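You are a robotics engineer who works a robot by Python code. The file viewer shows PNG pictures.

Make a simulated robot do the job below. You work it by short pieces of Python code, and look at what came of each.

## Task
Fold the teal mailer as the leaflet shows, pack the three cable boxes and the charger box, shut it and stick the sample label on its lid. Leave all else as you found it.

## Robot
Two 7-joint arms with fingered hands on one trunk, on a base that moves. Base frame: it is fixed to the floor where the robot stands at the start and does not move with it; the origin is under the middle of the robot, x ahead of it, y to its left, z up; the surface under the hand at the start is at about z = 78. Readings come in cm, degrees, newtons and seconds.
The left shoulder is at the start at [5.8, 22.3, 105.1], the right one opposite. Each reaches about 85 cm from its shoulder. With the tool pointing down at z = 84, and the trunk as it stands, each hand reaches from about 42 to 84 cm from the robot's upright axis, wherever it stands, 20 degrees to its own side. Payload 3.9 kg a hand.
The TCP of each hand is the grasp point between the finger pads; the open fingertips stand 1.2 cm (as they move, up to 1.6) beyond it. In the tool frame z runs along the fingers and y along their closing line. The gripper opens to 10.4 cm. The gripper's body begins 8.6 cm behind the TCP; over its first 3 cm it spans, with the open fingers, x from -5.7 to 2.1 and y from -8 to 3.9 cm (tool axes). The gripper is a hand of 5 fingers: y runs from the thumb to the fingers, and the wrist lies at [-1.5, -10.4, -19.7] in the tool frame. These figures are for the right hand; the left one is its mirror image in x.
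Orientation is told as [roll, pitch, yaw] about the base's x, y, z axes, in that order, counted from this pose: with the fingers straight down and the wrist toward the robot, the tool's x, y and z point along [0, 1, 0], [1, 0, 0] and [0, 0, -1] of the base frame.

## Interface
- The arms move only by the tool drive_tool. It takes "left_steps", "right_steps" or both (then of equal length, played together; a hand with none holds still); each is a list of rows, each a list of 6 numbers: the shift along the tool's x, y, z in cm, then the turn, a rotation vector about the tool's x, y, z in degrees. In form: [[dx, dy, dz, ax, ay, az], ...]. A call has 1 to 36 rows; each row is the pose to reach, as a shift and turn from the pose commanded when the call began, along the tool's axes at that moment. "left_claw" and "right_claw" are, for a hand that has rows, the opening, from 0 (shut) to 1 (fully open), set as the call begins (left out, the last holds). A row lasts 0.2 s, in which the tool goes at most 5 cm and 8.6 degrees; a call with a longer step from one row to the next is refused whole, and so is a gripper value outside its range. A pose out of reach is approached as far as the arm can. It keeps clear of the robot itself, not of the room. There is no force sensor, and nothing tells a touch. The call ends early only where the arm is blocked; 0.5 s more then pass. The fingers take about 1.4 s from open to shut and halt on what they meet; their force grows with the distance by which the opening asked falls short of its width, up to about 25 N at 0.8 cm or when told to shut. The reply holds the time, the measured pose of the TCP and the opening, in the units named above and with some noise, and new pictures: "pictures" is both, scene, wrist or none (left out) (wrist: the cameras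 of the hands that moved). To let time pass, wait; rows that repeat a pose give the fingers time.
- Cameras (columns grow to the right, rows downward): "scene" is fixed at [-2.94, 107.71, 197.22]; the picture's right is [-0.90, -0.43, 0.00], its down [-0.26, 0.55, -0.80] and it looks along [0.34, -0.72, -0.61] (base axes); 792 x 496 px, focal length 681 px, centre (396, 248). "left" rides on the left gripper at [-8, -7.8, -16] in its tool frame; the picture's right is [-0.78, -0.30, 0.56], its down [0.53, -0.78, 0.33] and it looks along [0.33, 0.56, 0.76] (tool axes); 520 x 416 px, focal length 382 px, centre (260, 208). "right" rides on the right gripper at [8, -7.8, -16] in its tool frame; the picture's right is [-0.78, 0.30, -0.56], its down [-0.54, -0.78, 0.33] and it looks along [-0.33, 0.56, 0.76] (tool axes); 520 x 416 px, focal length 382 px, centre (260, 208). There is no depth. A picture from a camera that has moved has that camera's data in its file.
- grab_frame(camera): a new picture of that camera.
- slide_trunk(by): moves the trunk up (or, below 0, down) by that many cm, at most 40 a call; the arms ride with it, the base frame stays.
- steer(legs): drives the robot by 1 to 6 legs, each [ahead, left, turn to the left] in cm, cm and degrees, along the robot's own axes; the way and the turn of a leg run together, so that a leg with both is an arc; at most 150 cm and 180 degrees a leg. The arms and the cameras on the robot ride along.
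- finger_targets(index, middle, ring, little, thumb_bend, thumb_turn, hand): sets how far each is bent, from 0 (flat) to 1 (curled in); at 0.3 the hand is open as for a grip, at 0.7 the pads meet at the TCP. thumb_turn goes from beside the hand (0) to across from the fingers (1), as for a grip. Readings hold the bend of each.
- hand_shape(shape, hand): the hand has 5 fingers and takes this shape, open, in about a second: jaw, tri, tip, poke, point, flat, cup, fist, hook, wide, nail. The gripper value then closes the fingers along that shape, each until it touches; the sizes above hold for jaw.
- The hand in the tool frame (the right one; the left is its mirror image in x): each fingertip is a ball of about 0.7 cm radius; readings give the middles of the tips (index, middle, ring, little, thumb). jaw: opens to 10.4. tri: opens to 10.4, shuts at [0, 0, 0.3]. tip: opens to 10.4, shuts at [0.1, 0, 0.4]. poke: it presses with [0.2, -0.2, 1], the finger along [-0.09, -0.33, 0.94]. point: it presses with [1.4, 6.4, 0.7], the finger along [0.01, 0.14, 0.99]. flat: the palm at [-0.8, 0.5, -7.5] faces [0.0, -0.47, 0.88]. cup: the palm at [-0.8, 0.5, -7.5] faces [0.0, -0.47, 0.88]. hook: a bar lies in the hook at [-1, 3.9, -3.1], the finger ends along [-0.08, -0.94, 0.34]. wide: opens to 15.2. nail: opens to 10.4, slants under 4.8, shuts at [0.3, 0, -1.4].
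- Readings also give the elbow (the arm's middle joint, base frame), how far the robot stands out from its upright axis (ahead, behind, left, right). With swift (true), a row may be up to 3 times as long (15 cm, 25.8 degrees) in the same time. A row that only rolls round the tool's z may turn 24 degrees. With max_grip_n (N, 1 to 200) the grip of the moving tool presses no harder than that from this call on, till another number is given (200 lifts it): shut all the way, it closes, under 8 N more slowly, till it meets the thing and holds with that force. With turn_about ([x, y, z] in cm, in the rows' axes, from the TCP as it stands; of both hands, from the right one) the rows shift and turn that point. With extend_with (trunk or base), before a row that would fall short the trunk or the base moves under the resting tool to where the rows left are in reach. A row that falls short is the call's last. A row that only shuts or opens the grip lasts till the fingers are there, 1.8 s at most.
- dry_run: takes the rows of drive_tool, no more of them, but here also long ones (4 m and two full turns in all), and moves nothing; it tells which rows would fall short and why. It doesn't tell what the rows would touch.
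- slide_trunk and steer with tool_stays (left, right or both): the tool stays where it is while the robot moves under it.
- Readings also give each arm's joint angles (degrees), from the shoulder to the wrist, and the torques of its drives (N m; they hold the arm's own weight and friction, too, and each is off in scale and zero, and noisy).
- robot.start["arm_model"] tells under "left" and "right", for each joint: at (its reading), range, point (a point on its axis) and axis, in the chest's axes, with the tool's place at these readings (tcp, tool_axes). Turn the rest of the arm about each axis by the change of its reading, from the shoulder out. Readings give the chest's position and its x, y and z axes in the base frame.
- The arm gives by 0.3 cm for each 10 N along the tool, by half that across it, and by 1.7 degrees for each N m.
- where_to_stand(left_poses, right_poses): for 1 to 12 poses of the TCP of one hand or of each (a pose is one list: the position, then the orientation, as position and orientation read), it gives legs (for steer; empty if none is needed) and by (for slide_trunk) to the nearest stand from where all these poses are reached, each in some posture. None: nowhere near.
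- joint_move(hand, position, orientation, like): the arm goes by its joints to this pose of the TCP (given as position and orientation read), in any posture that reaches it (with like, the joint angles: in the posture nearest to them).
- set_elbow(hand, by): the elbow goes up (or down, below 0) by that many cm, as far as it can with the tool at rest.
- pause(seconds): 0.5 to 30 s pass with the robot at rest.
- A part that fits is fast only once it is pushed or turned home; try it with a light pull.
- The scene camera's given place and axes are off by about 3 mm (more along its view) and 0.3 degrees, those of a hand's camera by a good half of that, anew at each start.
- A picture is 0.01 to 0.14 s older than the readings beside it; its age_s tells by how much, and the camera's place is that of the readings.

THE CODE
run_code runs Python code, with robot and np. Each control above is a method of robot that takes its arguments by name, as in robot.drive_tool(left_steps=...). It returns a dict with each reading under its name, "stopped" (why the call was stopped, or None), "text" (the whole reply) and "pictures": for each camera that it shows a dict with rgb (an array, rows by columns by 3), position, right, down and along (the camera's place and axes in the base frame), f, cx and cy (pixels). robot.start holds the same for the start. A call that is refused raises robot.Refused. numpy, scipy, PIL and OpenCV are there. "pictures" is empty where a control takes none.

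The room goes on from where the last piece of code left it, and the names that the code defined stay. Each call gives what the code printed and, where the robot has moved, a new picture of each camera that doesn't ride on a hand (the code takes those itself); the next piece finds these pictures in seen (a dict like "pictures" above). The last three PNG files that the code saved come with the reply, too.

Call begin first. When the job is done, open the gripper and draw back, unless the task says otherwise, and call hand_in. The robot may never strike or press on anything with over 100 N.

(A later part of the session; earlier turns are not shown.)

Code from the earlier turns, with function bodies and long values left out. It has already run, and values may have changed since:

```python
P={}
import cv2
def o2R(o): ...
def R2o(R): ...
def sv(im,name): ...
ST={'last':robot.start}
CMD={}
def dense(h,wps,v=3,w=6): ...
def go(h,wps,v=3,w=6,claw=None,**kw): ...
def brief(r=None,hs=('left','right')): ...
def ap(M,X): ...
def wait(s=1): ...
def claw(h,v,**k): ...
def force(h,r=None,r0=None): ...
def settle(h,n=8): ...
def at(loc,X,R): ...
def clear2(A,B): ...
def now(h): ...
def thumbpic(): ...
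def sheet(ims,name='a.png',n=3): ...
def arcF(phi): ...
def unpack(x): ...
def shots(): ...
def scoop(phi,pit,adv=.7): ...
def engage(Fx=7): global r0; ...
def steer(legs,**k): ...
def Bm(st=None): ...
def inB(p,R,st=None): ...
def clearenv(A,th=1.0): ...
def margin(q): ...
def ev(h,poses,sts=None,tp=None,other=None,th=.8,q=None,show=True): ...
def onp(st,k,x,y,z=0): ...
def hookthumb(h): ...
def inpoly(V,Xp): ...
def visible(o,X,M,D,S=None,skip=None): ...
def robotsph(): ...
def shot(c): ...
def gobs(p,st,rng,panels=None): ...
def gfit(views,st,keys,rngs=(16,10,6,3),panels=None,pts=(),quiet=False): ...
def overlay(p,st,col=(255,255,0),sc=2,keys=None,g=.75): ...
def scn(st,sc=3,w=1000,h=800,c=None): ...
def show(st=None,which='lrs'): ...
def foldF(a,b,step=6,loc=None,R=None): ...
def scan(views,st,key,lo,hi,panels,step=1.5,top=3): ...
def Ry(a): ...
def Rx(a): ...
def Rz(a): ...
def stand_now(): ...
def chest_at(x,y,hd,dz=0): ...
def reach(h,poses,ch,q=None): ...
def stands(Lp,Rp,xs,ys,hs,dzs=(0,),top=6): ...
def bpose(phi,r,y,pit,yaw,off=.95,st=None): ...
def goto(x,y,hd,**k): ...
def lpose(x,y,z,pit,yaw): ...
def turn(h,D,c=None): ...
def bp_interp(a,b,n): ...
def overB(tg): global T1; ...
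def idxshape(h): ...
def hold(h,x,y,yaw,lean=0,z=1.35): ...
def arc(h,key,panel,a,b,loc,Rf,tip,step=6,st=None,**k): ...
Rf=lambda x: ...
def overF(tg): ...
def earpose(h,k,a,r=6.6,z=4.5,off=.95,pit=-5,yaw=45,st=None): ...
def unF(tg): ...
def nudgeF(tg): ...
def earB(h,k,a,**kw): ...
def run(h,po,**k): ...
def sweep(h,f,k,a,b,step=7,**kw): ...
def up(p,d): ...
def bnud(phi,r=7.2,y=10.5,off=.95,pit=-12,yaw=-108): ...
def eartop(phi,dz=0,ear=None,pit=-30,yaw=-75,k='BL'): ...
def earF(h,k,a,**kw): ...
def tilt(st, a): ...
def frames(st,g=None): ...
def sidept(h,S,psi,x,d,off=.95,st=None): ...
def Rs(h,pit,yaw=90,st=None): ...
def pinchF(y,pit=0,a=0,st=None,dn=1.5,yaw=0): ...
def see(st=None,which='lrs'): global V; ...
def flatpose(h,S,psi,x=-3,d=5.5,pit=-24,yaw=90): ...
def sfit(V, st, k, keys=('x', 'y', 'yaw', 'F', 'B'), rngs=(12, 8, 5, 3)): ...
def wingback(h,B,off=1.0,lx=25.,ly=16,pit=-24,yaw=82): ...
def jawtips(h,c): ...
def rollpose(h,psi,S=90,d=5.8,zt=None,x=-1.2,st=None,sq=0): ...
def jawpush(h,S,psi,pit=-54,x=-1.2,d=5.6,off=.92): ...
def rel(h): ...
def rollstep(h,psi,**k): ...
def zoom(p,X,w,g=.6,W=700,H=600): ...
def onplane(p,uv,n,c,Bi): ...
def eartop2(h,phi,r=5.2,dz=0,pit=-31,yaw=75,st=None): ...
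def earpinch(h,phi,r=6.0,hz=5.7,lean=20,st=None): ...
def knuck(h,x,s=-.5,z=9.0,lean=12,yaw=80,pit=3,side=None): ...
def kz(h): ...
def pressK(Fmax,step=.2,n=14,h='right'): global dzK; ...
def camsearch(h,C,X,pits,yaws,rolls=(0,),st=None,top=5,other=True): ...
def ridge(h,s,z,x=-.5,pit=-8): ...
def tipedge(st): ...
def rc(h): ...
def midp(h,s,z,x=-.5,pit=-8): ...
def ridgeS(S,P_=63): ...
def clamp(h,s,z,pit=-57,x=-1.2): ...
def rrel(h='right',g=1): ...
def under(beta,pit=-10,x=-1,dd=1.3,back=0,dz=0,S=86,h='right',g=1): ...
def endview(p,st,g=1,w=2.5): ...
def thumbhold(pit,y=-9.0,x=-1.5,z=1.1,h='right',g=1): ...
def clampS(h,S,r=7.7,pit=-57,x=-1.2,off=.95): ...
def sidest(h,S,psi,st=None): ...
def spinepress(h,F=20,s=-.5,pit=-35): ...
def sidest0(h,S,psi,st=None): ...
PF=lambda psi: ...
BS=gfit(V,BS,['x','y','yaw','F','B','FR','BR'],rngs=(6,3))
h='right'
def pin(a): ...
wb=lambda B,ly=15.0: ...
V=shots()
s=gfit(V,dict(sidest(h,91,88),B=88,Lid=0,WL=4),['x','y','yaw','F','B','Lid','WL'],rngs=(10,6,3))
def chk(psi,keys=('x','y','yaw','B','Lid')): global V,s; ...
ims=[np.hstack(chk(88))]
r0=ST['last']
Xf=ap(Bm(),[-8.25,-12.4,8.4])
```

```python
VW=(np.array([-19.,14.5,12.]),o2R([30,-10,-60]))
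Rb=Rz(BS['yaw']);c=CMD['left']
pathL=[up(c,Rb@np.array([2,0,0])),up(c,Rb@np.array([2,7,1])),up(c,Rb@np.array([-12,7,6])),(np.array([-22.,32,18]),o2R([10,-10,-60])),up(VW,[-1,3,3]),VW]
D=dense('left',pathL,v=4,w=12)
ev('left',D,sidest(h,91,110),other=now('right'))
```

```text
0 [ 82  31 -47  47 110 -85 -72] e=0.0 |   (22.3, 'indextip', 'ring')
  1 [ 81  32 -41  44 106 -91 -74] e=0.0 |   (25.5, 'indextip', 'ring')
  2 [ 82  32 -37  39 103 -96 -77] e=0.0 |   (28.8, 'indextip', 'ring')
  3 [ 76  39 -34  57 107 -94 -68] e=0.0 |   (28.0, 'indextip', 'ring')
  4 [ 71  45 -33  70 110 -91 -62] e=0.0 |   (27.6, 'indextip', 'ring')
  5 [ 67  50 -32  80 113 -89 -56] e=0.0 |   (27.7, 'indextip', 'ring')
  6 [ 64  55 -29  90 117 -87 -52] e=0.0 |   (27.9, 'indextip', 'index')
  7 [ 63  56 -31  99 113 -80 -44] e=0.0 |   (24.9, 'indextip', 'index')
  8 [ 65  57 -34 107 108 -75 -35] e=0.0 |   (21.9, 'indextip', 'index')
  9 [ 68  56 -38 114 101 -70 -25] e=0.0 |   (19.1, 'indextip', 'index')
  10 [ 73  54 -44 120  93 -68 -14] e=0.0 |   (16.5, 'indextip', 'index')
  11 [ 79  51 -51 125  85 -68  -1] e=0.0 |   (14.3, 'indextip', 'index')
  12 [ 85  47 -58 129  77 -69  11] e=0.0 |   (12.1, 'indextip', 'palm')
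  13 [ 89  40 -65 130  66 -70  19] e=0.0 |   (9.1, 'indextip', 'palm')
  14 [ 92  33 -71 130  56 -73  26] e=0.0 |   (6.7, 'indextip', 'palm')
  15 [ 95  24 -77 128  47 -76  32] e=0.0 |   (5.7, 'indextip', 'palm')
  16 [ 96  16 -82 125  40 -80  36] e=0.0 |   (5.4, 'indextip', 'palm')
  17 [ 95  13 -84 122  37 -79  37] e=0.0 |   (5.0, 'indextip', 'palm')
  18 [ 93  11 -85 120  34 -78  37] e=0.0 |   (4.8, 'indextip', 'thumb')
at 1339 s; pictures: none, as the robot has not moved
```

```python
go('left',pathL,v=2.5,w=7)
V=shots();s=gfit(V,dict(sidest('right',90.5,110),Lid=-1,WL=0),['x','y','yaw','F','B','Lid','WL'],rngs=(10,6,3));BS.update({k:s[k] for k in ['x','y','yaw','F','B','Lid','WL']})
sv(endview(P['left'],s,g=-1),'a.png');show(s,'l');brief();print(rel('right'))
```

```text
[66, 99, 214] med 0.48 {'x': -10.76, 'y': 23.04, 'yaw': 11.38, 'F': 90.33, 'B': 84.18, 'Lid': 2.53, 'WL': 6.71}
t=1345.4 
 l p=[-18.93  14.46  11.75] o=[ 30.  -10.2 -60.2] op=8.55 err=[ 0.07 -0.04 -0.25] aerr=0.3 j=[ 91  12 -84 120  34 -79  35] el=[-29  52  24]
 r p=[-10.01  12.77   6.71] o=[ -0.1 -17.6 101.4] op=6.39 err=[-0.09  0.09  0.09] aerr=0.2 j=[ 70  42 -52  81 115 -78 -65] el=[-31 -19  17]
[[-1.93 -6.34  7.5 ]
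 [-0.21 -6.3   7.55]
 [ 1.55 -6.39  7.89]
 [ 2.78 -5.89  8.82]
 [-1.23  0.98  5.25]]
at 1345 s; pictures: scene, a.png, l.png
```

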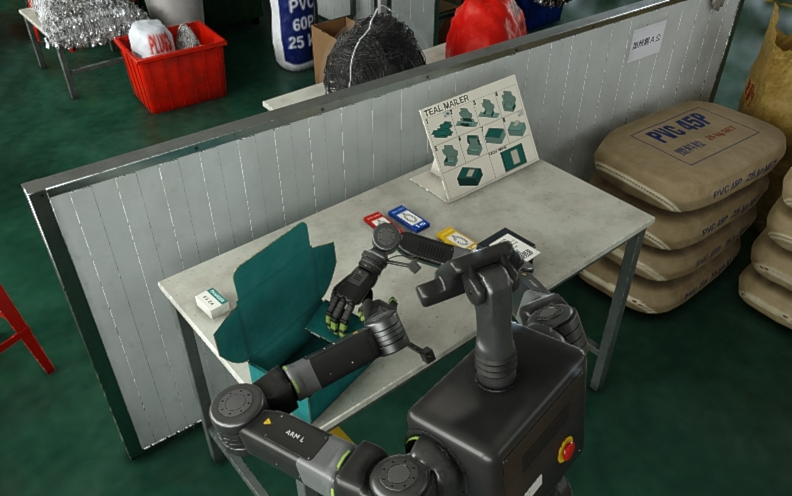

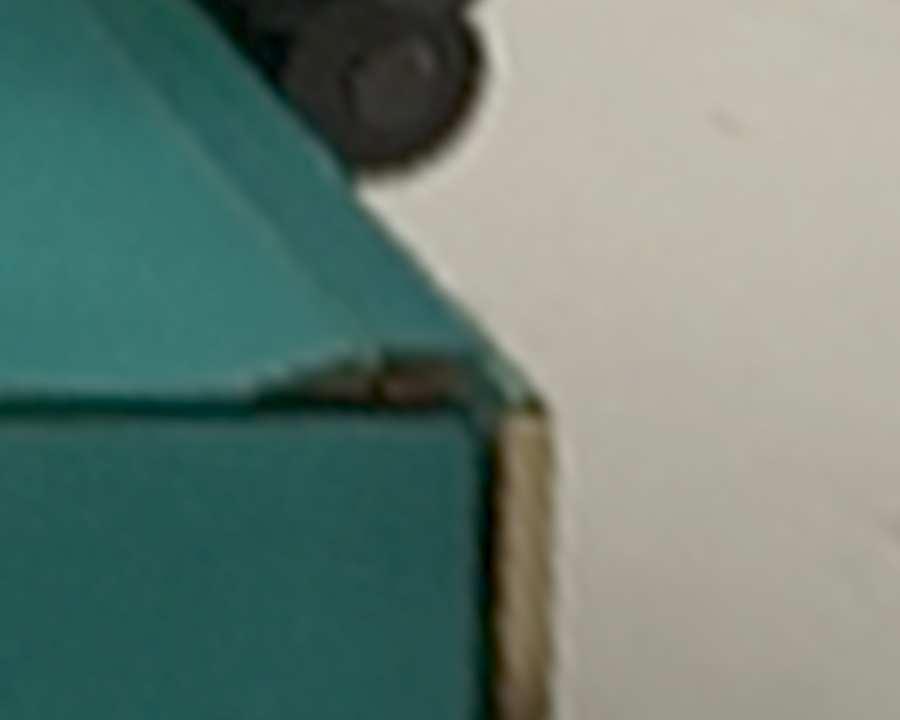

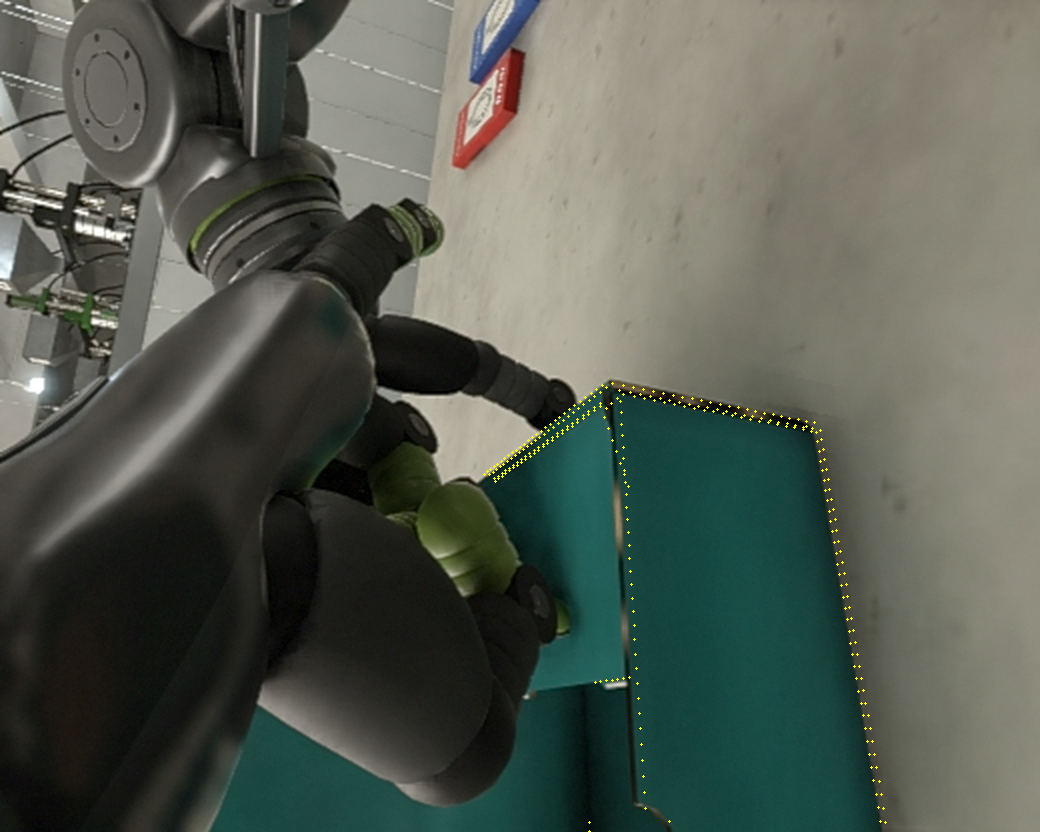

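```python
r0=ST['last'];ims=[]
for psi in (122,134,146,158):
    rollstep('right',psi);f=force('right',None,r0);print('   F',f)
    V=shots();s=gfit(V,sidest('right',90.5,psi),['x','y','yaw'],rngs=(8,5,3));BS.update({k:s[k] for k in ['x','y','yaw']})
    ims.append(cv2.resize(endview(P['left'],s,g=-1),(600,480)))
    if np.linalg.norm(f)>12: break
sheet(ims,n=2);show(s,'r')
```

```text
122 c=0.55 op 5.13 mid [-0.16 -5.88  6.17] idx [-1.83 -5.72  6.2 ] thumb [-1.22  0.77  5.06] err [ 0.02 -0.07  0.12]
   F [-0.99 -0.29  0.82]
[72, 95, 206] med 0.58 {'x': -10.84, 'y': 22.92, 'yaw': 11.65}
134 c=0.48 op 4.71 mid [-0.15 -5.26  5.21] idx [-1.83 -5.19  5.12] thumb [-1.31  1.01  4.72] err [-0.05 -0.14  0.17]
   F [-0.3   0.6   1.86]
[72, 94, 207] med 0.66 {'x': -10.83, 'y': 22.9, 'yaw': 11.92}
146 c=0.40 op 4.11 mid [-0.2  -4.67  4.28] idx [-1.87 -4.59  4.14] thumb [-1.25  0.64  4.26] err [-0.07  0.01  0.11]
   F [-1.1   0.14  1.89]
[66, 76, 203] med 0.64 {'x': -10.93, 'y': 22.91, 'yaw': 12.07}
158 c=0.31 op 3.0 mid [-0.11 -3.4   3.52] idx [-1.84 -3.3   3.5 ] thumb [-1.36  0.56  3.69] err [-0.02 -0.18  0.07]
   F [-0.98 -2.14  1.97]
[65, 59, 207] med 0.65 {'x': -10.96, 'y': 23.13, 'yaw': 12.01}
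at 1349 s; pictures: scene, a.png, r.png
```

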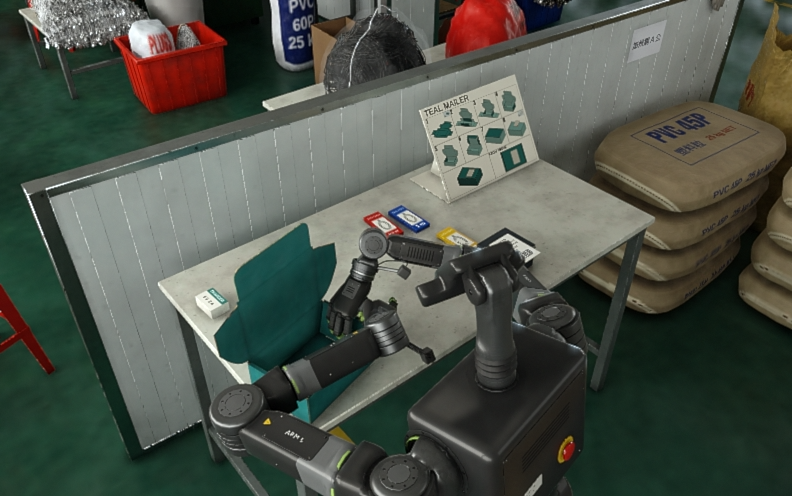

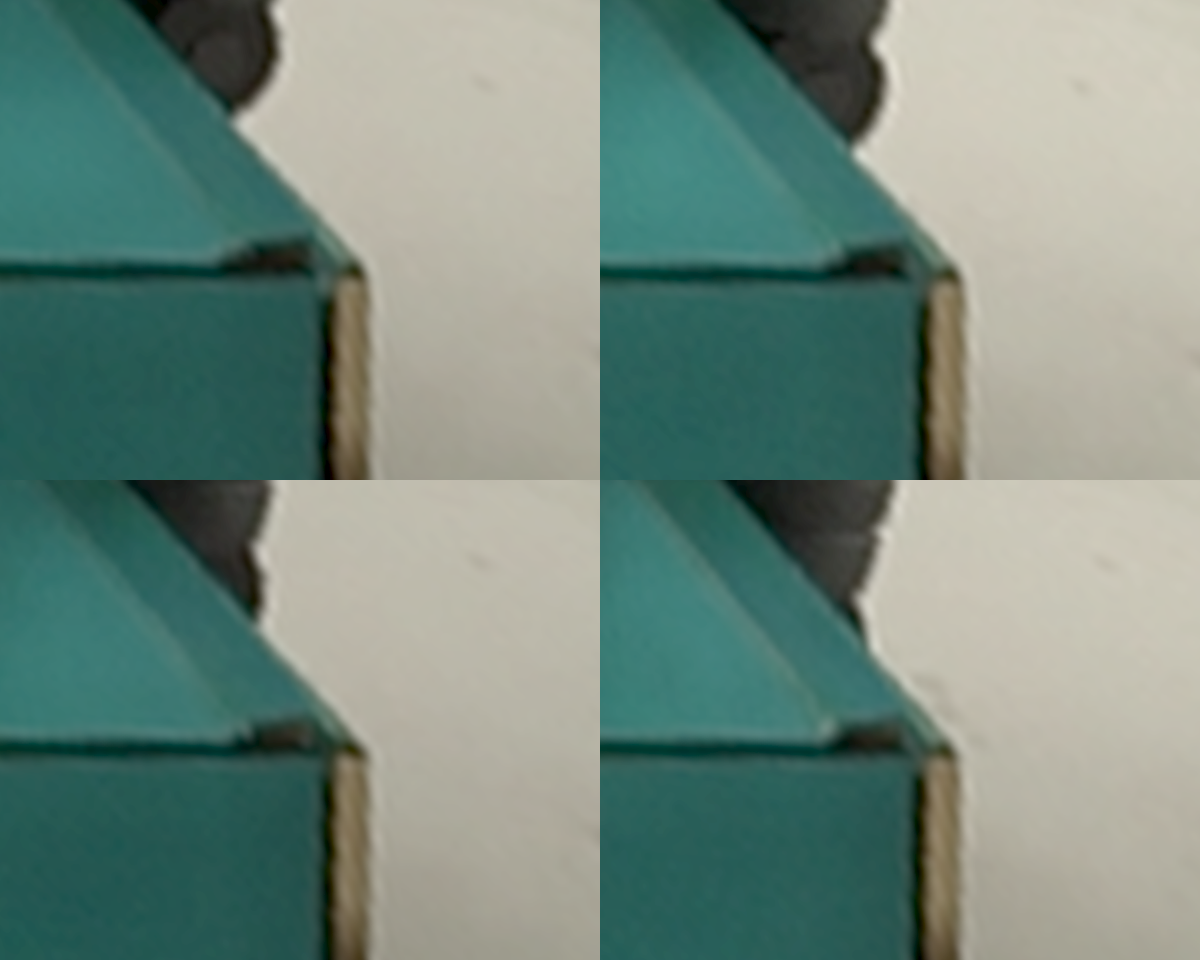

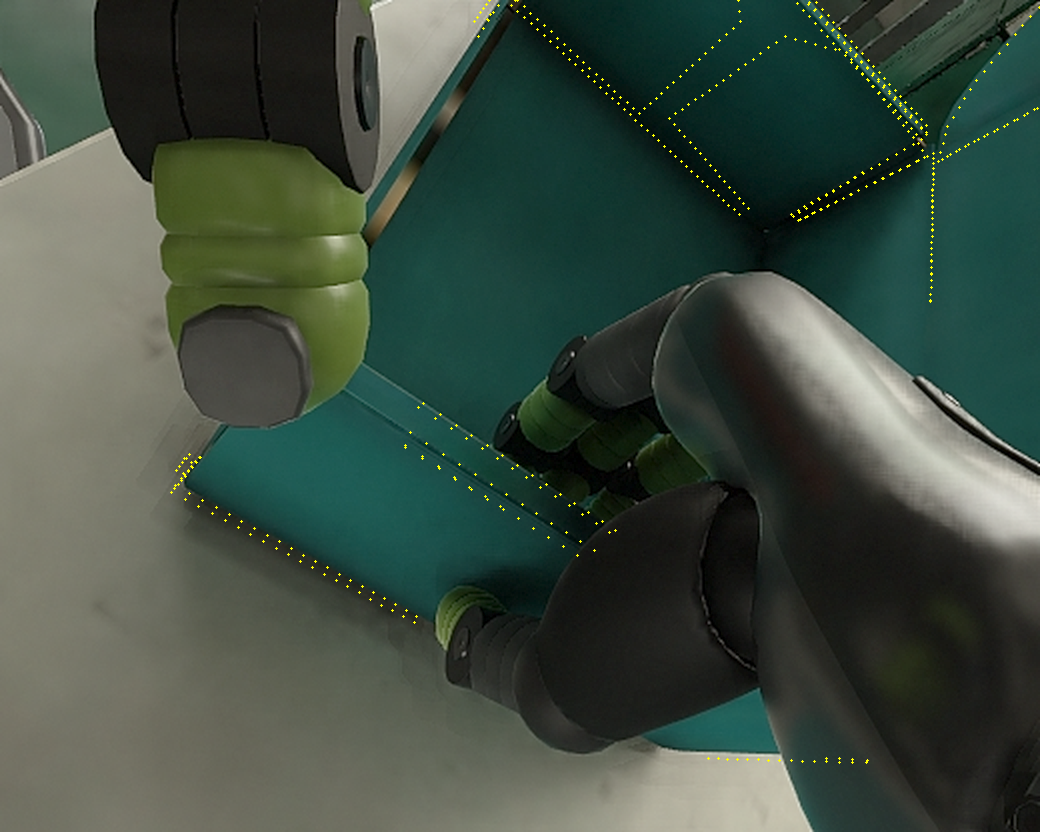

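```python
print(clear2(now('left'),now('right')))
go('left',[up(CMD['left'],[-1.5,2,-.5])],v=1)
print(clear2(now('left'),now('right')))
ims=[]
for psi in (168,177):
    rollstep('right',psi);f=force('right',None,r0);print('   F',f)
    V=shots();s=gfit(V,sidest('right',90.5,psi),['x','y','yaw'],rngs=(8,5,3));BS.update({k:s[k] for k in ['x','y','yaw']})
    ims.append(cv2.resize(endview(P['left'],s,g=-1),(600,480)))
    if np.linalg.norm(f)>12: break
sheet(ims,n=2);show(s,'s')
```

```text
(2.7, 'index', 'cam')
(4.8, 'index', 'cam')
168 c=0.22 op 2.68 mid [-0.16 -2.94  3.29] idx [-1.81 -2.86  3.18] thumb [-1.18  0.74  3.41] err [0.01 0.   0.19]
   F [ 0.06 -1.24  3.39]
[73, 82, 221] med 0.69 {'x': -10.91, 'y': 22.94, 'yaw': 11.82}
177 c=0.13 op 2.41 mid [-0.22 -2.66  3.24] idx [-1.91 -2.61  3.24] thumb [-1.26  0.84  3.38] err [-0.11  0.17  0.47]
   F [-1.45  2.59  7.92]
[68, 88, 222] med 0.71 {'x': -10.69, 'y': 22.6, 'yaw': 11.33}
at 1352 s; pictures: scene, a.png, s.png
```

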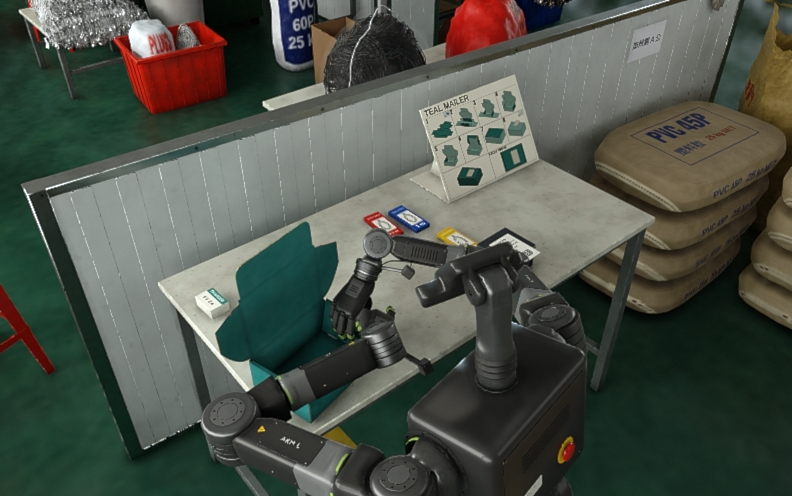

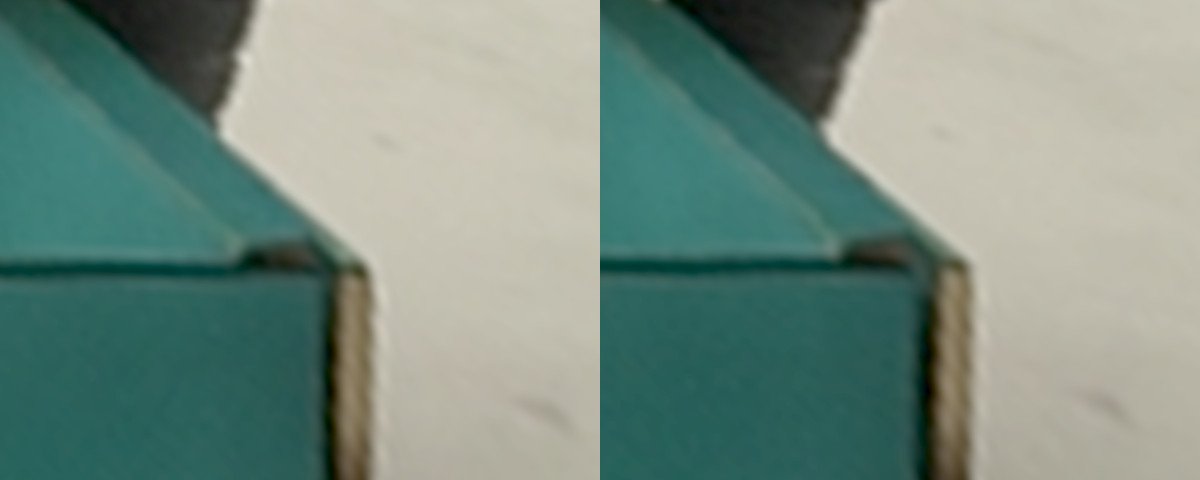

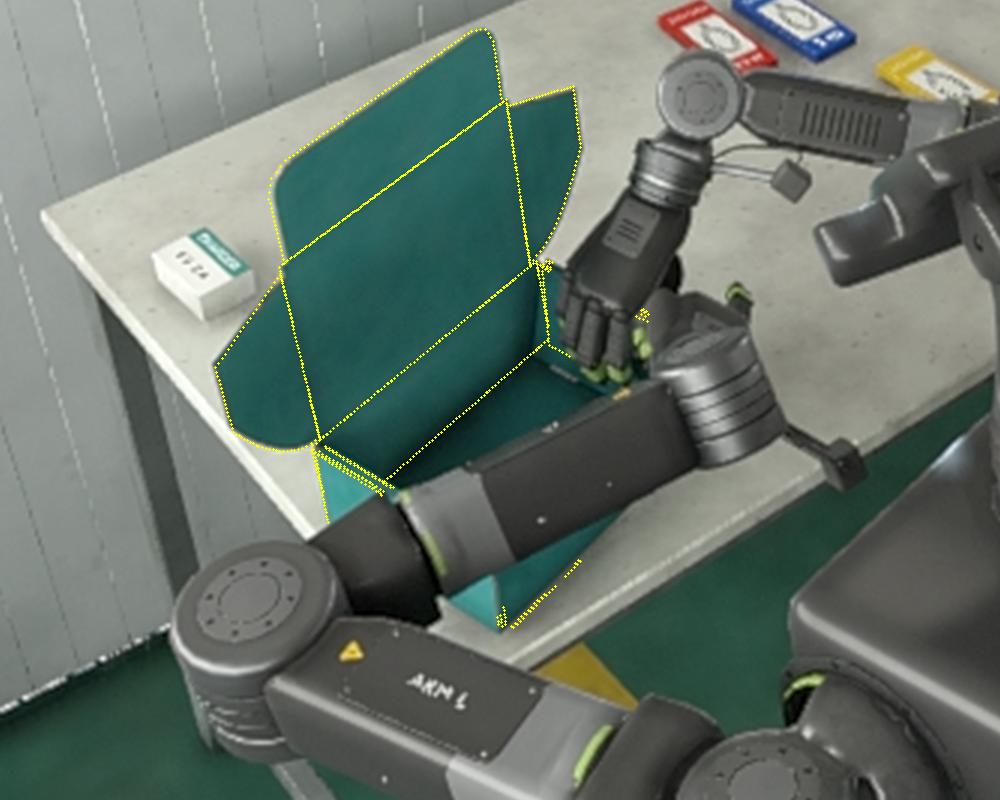

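```python
p,R=CMD['right'];print(R2o(R))
go('right',[(p+[0,0,.55],R)],v=.3);print(force('right',None,r0),rel('right')[[0,1,4]].round(2).tolist())
p,R=CMD['right']
R2=Rs('right',-7,90);c=p+R@np.array([0,0,.3])
go('right',[at([0,0,.3],c+Rz(BS['yaw'])@np.array([0,-.3,0]),R2)],v=.2,w=1.5,claw=0,max_grip_n=25);settle('right',4)
print(force('right',None,r0),ST['last']['right_opening'],rel('right').round(2).tolist())
V=shots();s=gfit(V,sidest('right',90.5,180),['x','y','yaw','rol'],rngs=(8,5,3));BS.update({k:s[k] for k in ['x','y','yaw']})
sheet([cv2.resize(endview(P['left'],s,g=-1),(700,600)),zoom(P['scene'],ap(Bm(),[0,-11,2]),25,.45)],n=2)
```

```text
[ -0.    -0.51 101.82]
[-0.85 -0.73 -0.91] [[-1.84, -2.68, 3.35], [-0.19, -2.65, 3.52], [-1.27, 0.69, 3.56]]
[-0.62 -0.74 -1.32] 0.98 [[-2.0, -1.75, 3.49], [-0.09, -1.68, 3.63], [1.53, -1.61, 3.91], [2.91, -1.45, 5.19], [-1.24, 0.12, 3.61]]
[52, 91, 214] med 0.71 {'x': -9.94, 'y': 22.88, 'yaw': 8.11, 'rol': -0.3}
at 1358 s; pictures: scene, a.png
```

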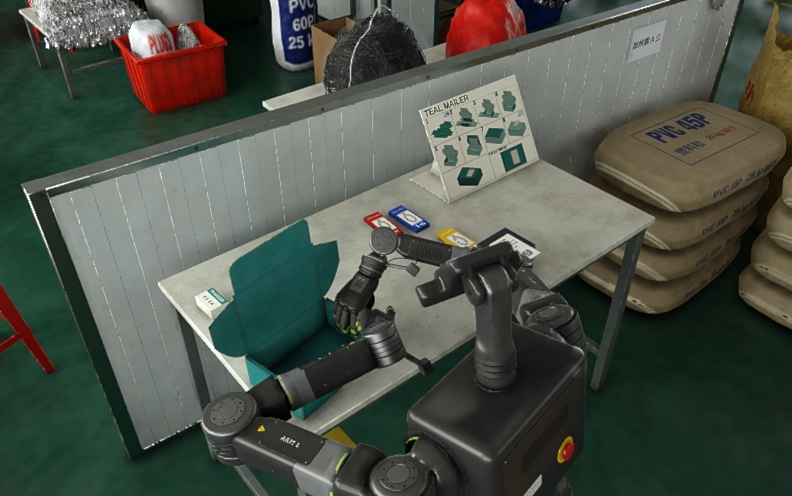

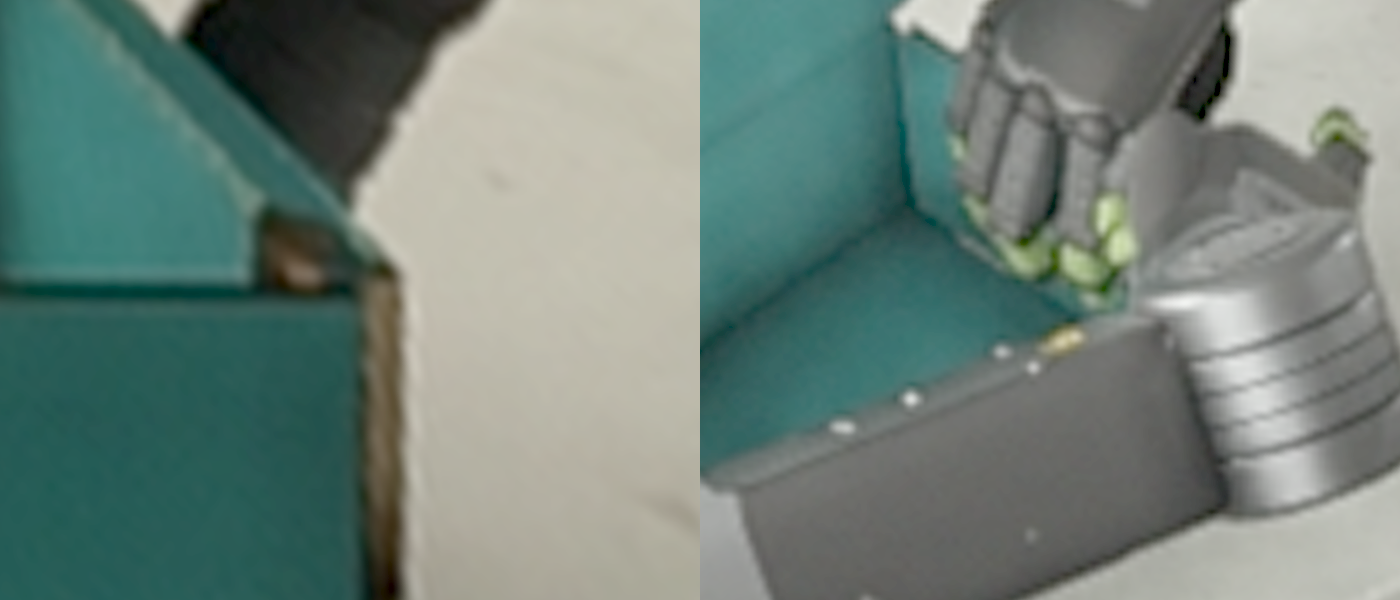

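```python
p,R=CMD['right'];c=p+R@np.array([0,0,.3]);ims=[]
yw=R2o(R)[2]
for pit,dz in ((-2,-.2),(3,-.4),(8,-.55)):
    R2=Rz(yw-90)@o2R([0,pit,90])
    go('right',[at([0,0,.3],c+[0,0,dz],R2)],v=.2,w=1.5)
    f=force('right',None,r0);print(f,ST['last']['right_opening'],rel('right')[[0,1,4]].round(2).tolist())
    V=shots();s=gfit(V,sidest('right',90.5,180),['x','y','yaw','rol'],rngs=(8,5,3));BS.update({k:s[k] for k in ['x','y','yaw']})
    ims+=[cv2.resize(endview(P['left'],s,g=-1),(500,400)),zoom(P['scene'],ap(Bm(),[2,-11,2]),20,.45,500,400)]
    if np.linalg.norm(f)>14: break
sheet(ims,n=2)
```

```text
[-0.69 -1.35  0.33] 0.99 [[-2.36, -1.47, 3.04], [-0.6, -1.51, 3.26], [-1.63, 0.41, 3.18]]
[70, 97, 218] med 0.61 {'x': -10.03, 'y': 22.83, 'yaw': 7.68, 'rol': -0.11}
[-0.04 -1.22  2.33] 0.96 [[-2.04, -1.46, 3.2], [-0.23, -1.39, 3.34], [-1.37, 0.44, 3.37]]
[71, 95, 215] med 0.60 {'x': -10.01, 'y': 22.84, 'yaw': 7.62, 'rol': -0.26}
[-2.01  0.67  4.15] 0.96 [[-2.0, -1.36, 3.15], [-0.2, -1.47, 3.27], [-1.43, 0.48, 3.52]]
[71, 87, 196] med 0.64 {'x': -10.03, 'y': 22.83, 'yaw': 7.48, 'rol': -0.18}
at 1361 s; pictures: scene, a.png
```

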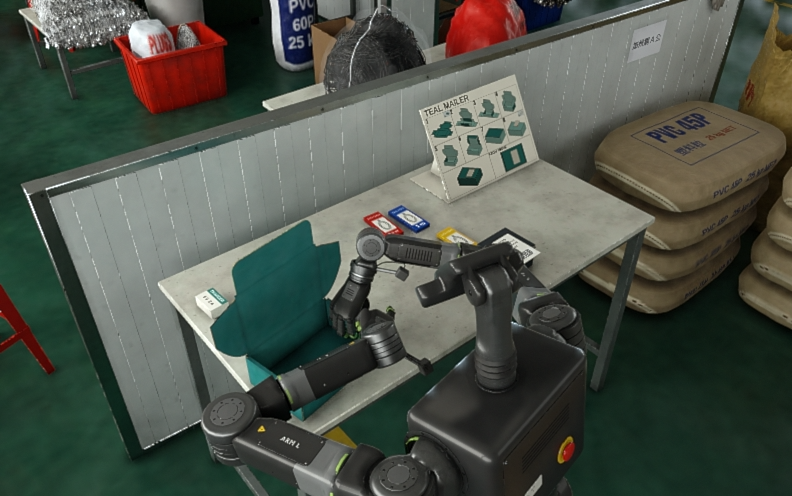

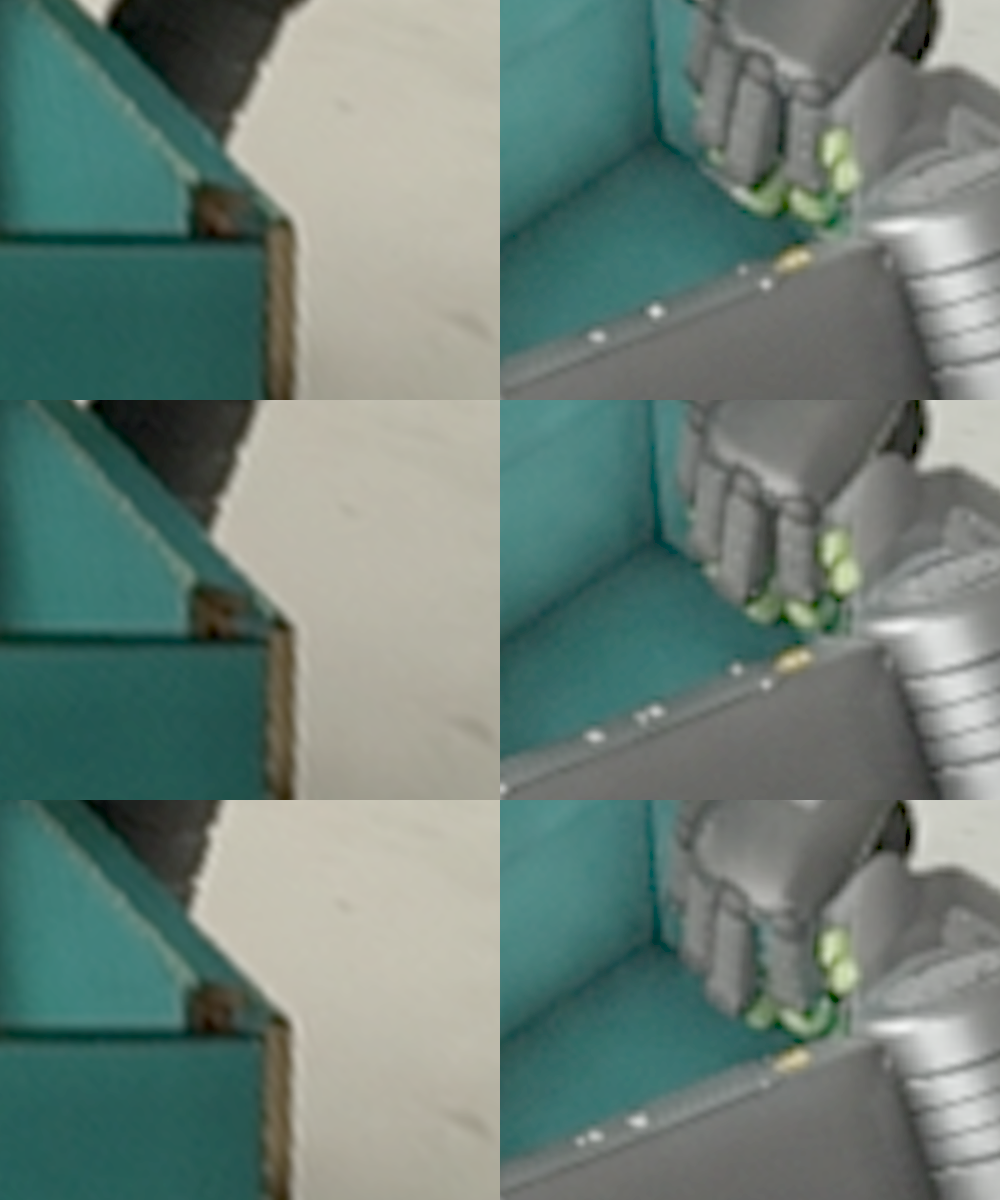

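```python
for dz in (-.75,-.95):
    go('right',[at([0,0,.3],c+[0,0,dz],R2)],v=.2,w=1.5)
    f=force('right',None,r0);print(f,ST['last']['right_opening'],rel('right')[[0,1,4]].round(2).tolist())
    if np.linalg.norm(f)>11: break
V=shots();im0=cv2.resize(endview(P['left'],BS,g=-1),(700,600))
Xt=ap(Bm(),[-2,-12,1])
for Cl in ([-12,14,24],[-6,16,26],[-10,8,26]):
    C=ap(Bm(),Cl);print(Cl,C)
    out=camsearch('left',C,Xt,range(-40,11,10),range(-90,1,10),rolls=(0,15,30),st=sidest('right',90,180),top=3)
sv(im0,'a.png')
```

```text
[-2.77  1.06  7.73] 0.93 [[-1.96, -1.48, 2.98], [-0.29, -1.47, 3.1], [-1.46, 0.36, 3.3]]
[-3.2   0.13 11.99] 0.93 [[-1.96, -1.49, 2.95], [-0.4, -1.46, 3.08], [-1.47, 0.35, 3.27]]
[-12, 14, 24] [-23.75  35.15  24.  ]
(50.2, 0, -10, -80, array([279., 171.]), np.float64(3.4), array([-14.1,  26.2,   9.6]), array([ 84.,  32., -70.,  94., 101., -61., -31.]), array([-35.,  62.,  21.]), array([-15.,  40.,  27.]))
(50.0, 0, -30, -90, array([313., 321.]), np.float64(0.9), array([-15.8,  20.4,  14. ]), array([ 75.,  27., -60.,  92., 114., -58., -47.]), array([-35.,  60.,  17.]), array([-14.,  39.,  26.]))
(49.9, 0, -20, -80, array([315., 225.]), np.float64(2.8), array([-13.6,  23.9,  11.6]), array([ 80.,  32., -67.,  94., 105., -55., -35.]), array([-35.,  62.,  20.]), array([-15.,  40.,  27.]))
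[-6, 16, 26] [-18.06  37.91  26.  ]
(49.8, 0, -20, -80, array([377., 191.]), np.float64(4.9), array([-8. , 26.7, 13.6]), array([ 83.,  27., -62.,  78., 109., -64., -45.]), array([-33.,  60.,  21.]), array([-9., 43., 29.]))
(49.7, 15, -10, -90, array([372., 126.]), np.float64(5.8), array([-6.2, 27.9, 14.2]), array([ 89.,  27., -67.,  79., 104., -64., -54.]), array([-33.,  60.,  24.]), array([-10.,  42.,  32.]))
(49.6, 15, -20, -90, array([421., 177.]), np.float64(5.9), array([-6.2, 26. , 16.1]), array([ 85.,  27., -63.,  79., 108., -60., -56.]), array([-33.,  60.,  22.]), array([-10.,  42.,  31.]))
[-10, 8, 26] [-20.99  29.46  26.  ]
(50.6, 0, -20, -60, array([439., 220.]), np.float64(5.5), array([-7.7, 22.4, 13.6]), array([ 85.,  28., -70.,  92.,  84., -47.,  -7.]), array([-33.,  60.,  22.]), array([-15.,  37.,  29.]))
(49.4, 0, 0, -50, array([399.,  74.]), np.float64(6.1), array([-9.8, 28.6, 10. ]), array([ 89.,  29., -73.,  94.,  78., -66.,   7.]), array([-33.,  61.,  23.]), array([-15.,  38.,  30.]))
(48.7, 15, -10, -70, array([441., 134.]), np.float64(6.1), array([-6.4, 24.1, 14.2]), array([ 92.,  26., -73.,  91.,  81., -54., -16.]), array([-32.,  59.,  25.]), array([-15.,  36.,  32.]))
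at 1363 s; pictures: scene, a.png
```

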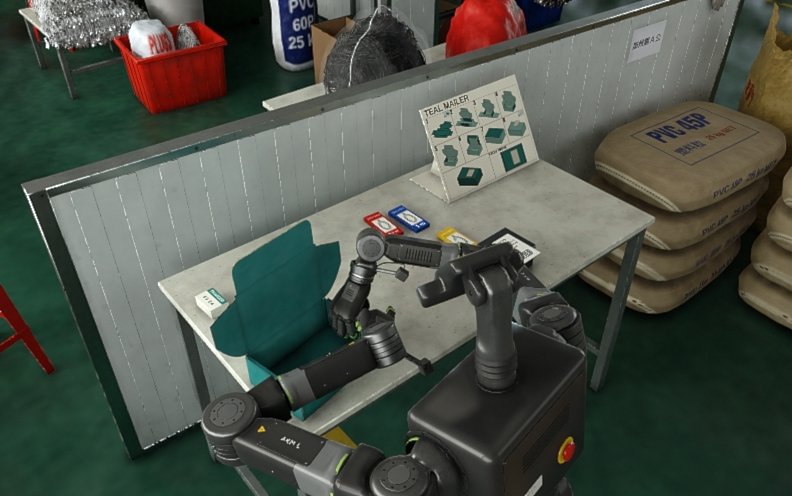

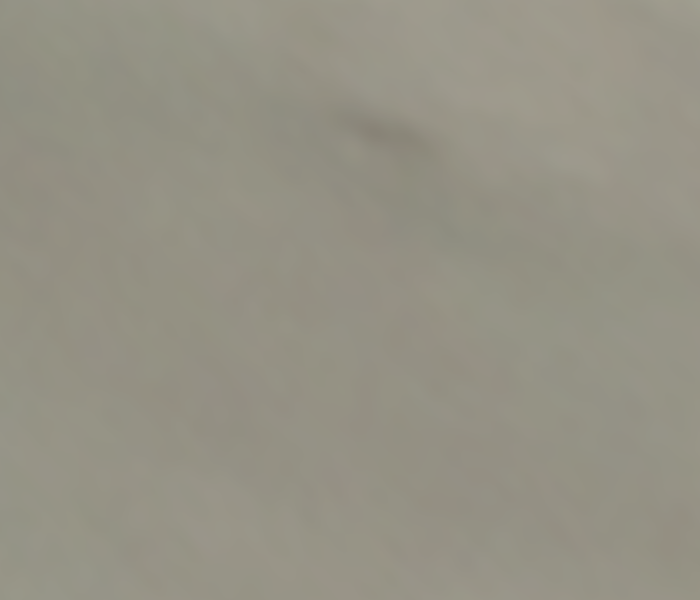

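```python
BS.update(SR=90,PR=90,IR=90)
im0=cv2.resize(endview(P['left'],BS,g=-1),(700,600))
VI=(np.array([-13.6,24.5,12.6]),o2R([0,-20,-80]))
pathL=[up(CMD['left'],[0,5,4]),up(VI,[0,0,3]),VI]
ev('left',dense('left',pathL,v=4,w=12),BS,other=now('right'))
go('left',pathL,v=2.5,w=7)
V=shots();s=gfit(V,BS,['x','y','yaw','B','Lid'],rngs=(8,5,3));BS.update(s)
Mb=Bm()
sheet([im0,zoom(P['left'],ap(Mb,[0,-12,3]),20,.45),zoom(P['left'],ap(Mb,[-4.5,-12,.5]),8,.4),zoom(P['left'],ap(Mb,[4.5,-12,.5]),8,.4)],n=2)
```

```text
0 [ 93  19 -83 128  37 -79  35] e=0.0 |   (4.7, 'index', 'cam')
  1 [ 96  24 -80 130  42 -78  33] e=0.0 |   (6.5, 'indextip', 'palm')
  2 [ 92  31 -75 125  54 -65  21] e=0.0 |   (6.2, 'indextip', 'palm')
  3 [ 89  34 -71 117  70 -56   4] e=0.0 |   (6.2, 'indextip', 'palm')
  4 [ 84  33 -65 106  88 -56 -15] e=0.0 |   (6.5, 'indextip', 'palm')
  5 [ 79  29 -57  94 101 -63 -31] e=0.0 |   (7.1, 'indextip', 'palm')
  6 [ 74  29 -55  94  98 -63 -33] e=0.0 |   (4.9, 'indextip', 'palm')
[79, 67, 303] med 0.63 {'x': -9.98, 'y': 22.94, 'yaw': 7.52, 'B': 83.83, 'Lid': 3.42}
at 1365 s; pictures: scene, a.png
```

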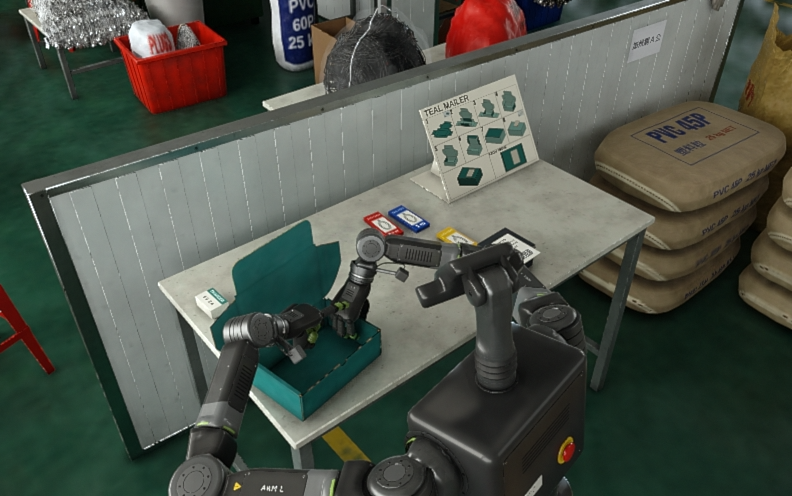

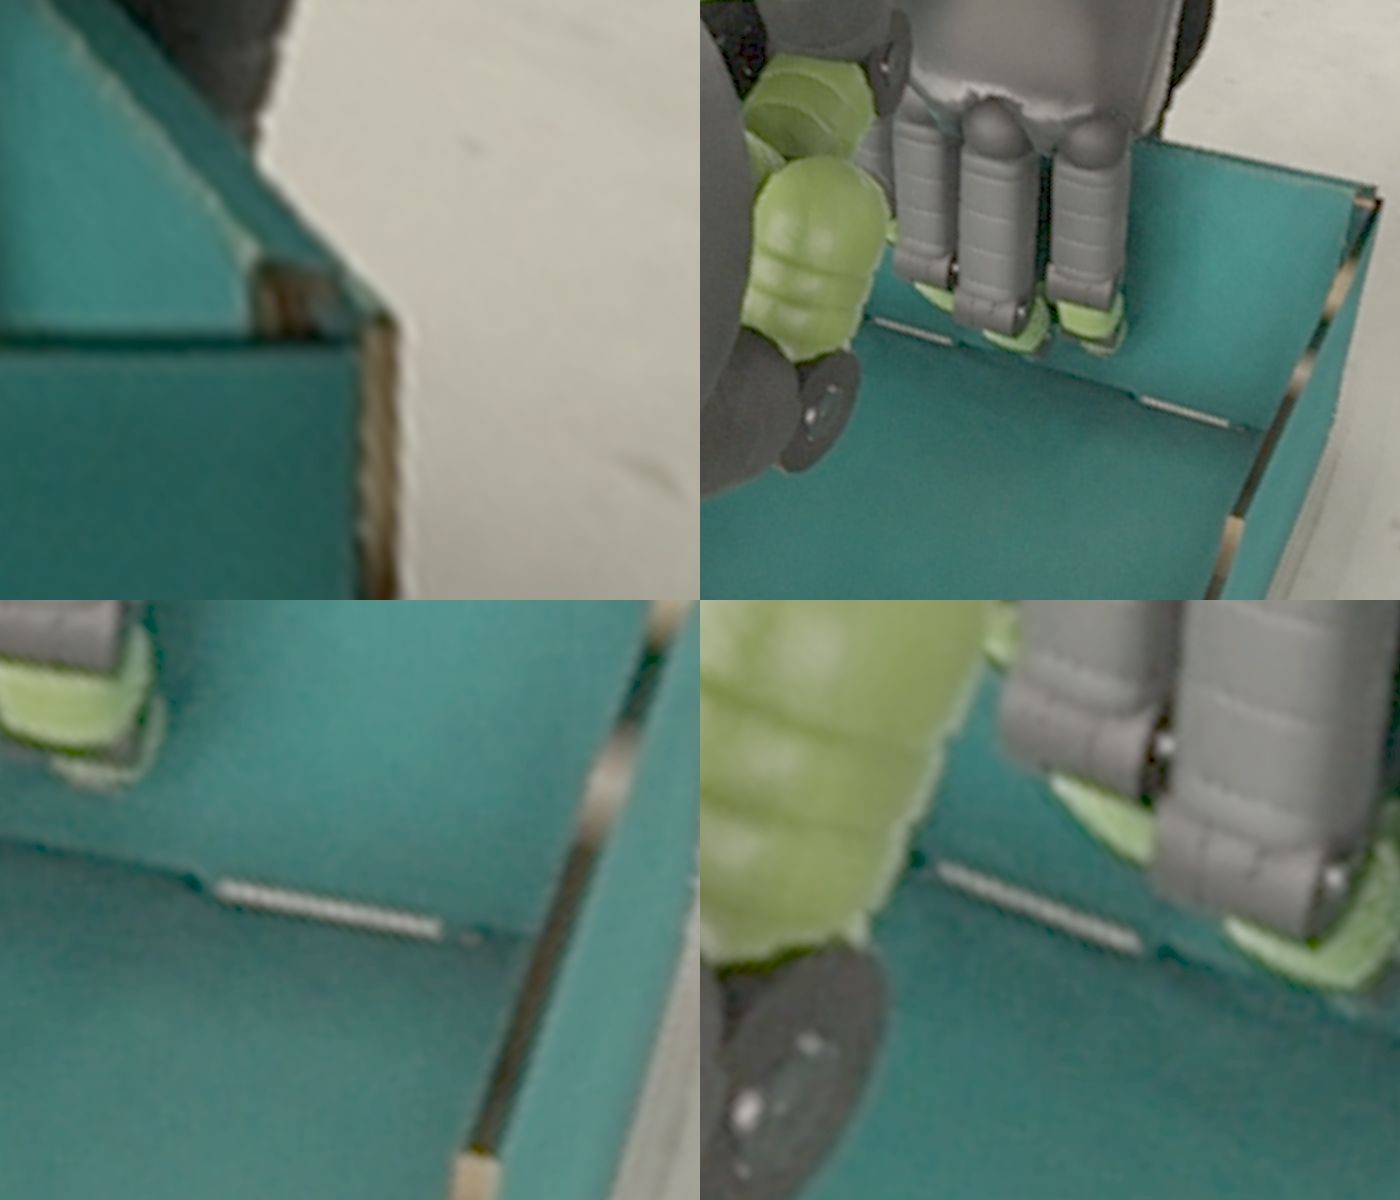

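```python
def tabs():
    global V
    V=[shot('left')];Mb=Bm()
    return [zoom(P['left'],ap(Mb,[-4.5,-12,.5]),7,.4,450,300),zoom(P['left'],ap(Mb,[4.5,-12,.5]),7,.4,450,300),zoom(P['left'],ap(Mb,[-8,-12.4,8.4]),4,.5,450,300)]
ims=tabs()
for gF,dz in ((14,-1.0),(8,-1.15),(4,-1.3)):
    go('right',[at([0,0,.3],c+[0,0,dz],R2)],v=.2,w=1.5,claw=0,max_grip_n=gF);wait(.8)
    f=force('right',None,r0);print(gF,f,ST['last']['right_opening'],rel('right')[[0,1,4]].round(2).tolist())
    ims+=tabs()
sheet(ims,n=3)
```

```text
14 [-2.97 -0.77  9.48] 0.96 [[-1.81, -1.46, 2.69], [-0.18, -1.33, 3.12], [-1.17, 0.54, 3.09]]
8 [-1.42  0.06  5.7 ] 1.04 [[-1.89, -1.33, 2.41], [-0.2, -1.41, 2.66], [-1.18, 0.59, 2.91]]
4 [-0.91  0.1   2.45] 0.91 [[-1.83, -1.41, 1.94], [-0.2, -1.49, 2.11], [-1.14, 0.65, 2.4]]
at 1370 s; pictures: scene, a.png
```

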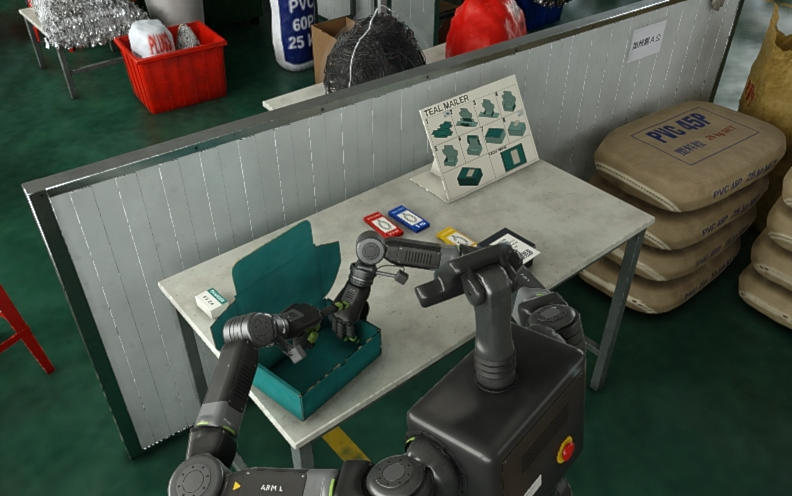

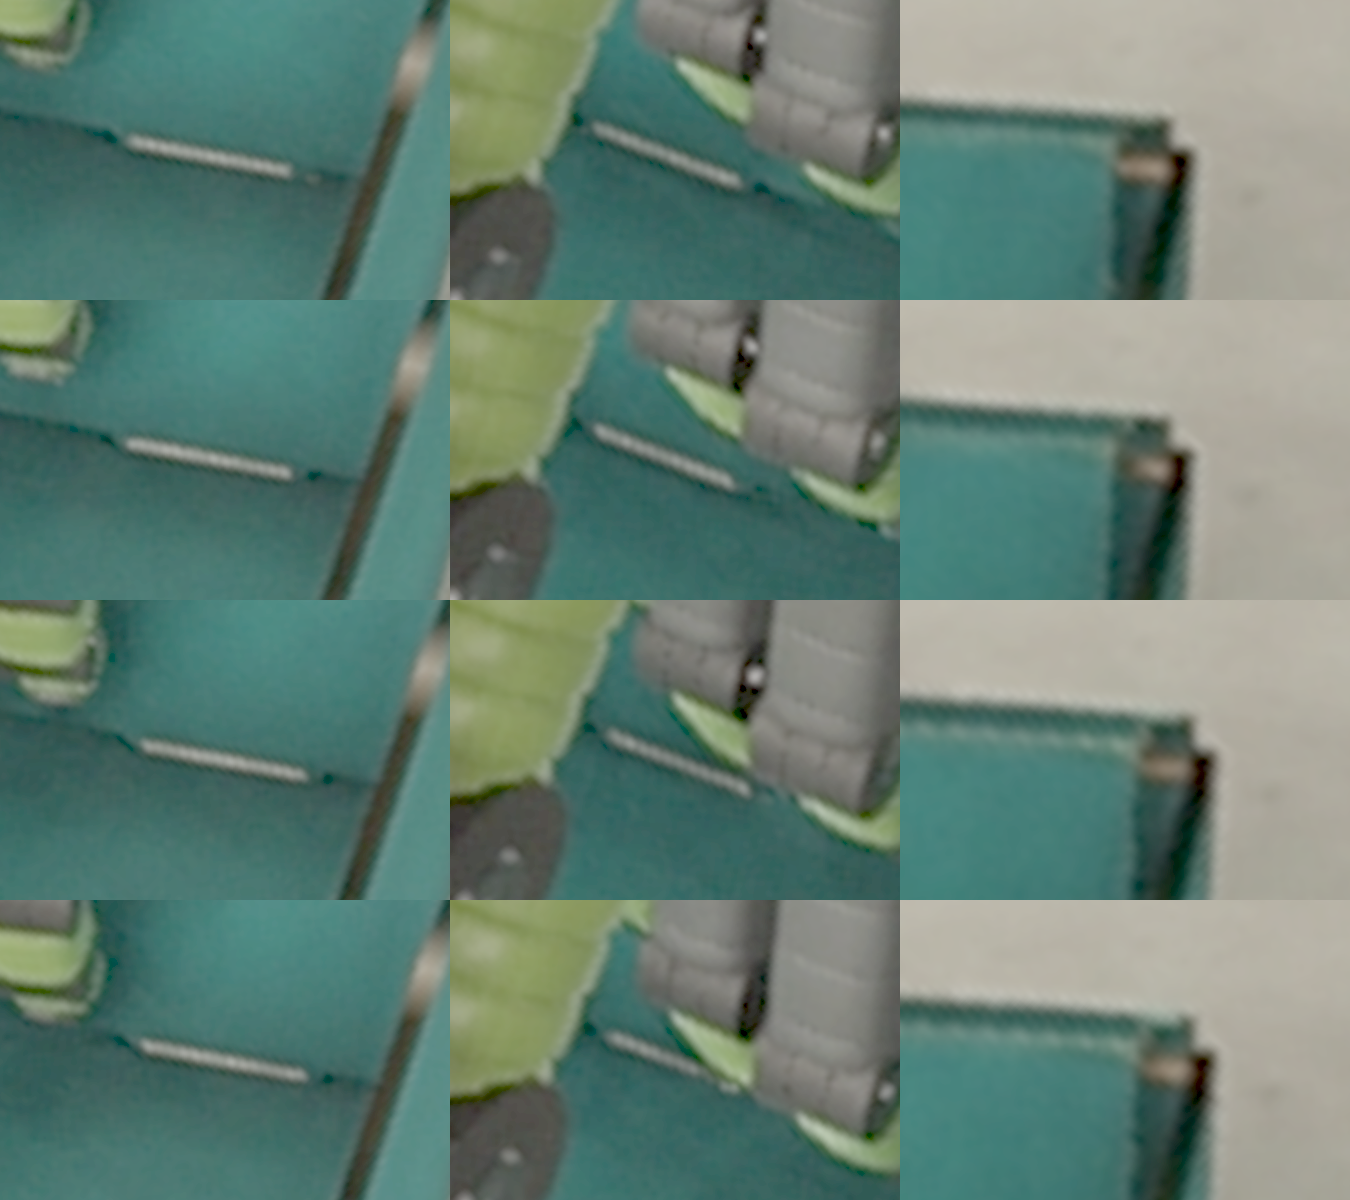

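```python
claw('right',.2,max_grip_n=25);wait(.8);ims=tabs();print(ST['last']['right_opening'],rel('right')[[0,1,4]].round(2).tolist())
claw('right',.4);wait(.8);ims+=tabs();print(ST['last']['right_opening'],rel('right')[[0,1,4]].round(2).tolist())
sheet(ims,n=3);sv(zoom(P['left'],ap(Bm(),[0,-12,3]),22,.45),'b.png')
```

```text
2.07 [[-1.92, -1.74, 1.85], [-0.21, -1.75, 1.81], [-1.09, 1.73, 2.44]]
4.19 [[-1.91, -2.7, 1.69], [-0.21, -2.93, 1.73], [-1.09, 2.8, 2.57]]
at 1374 s; pictures: scene, a.png, b.png
```

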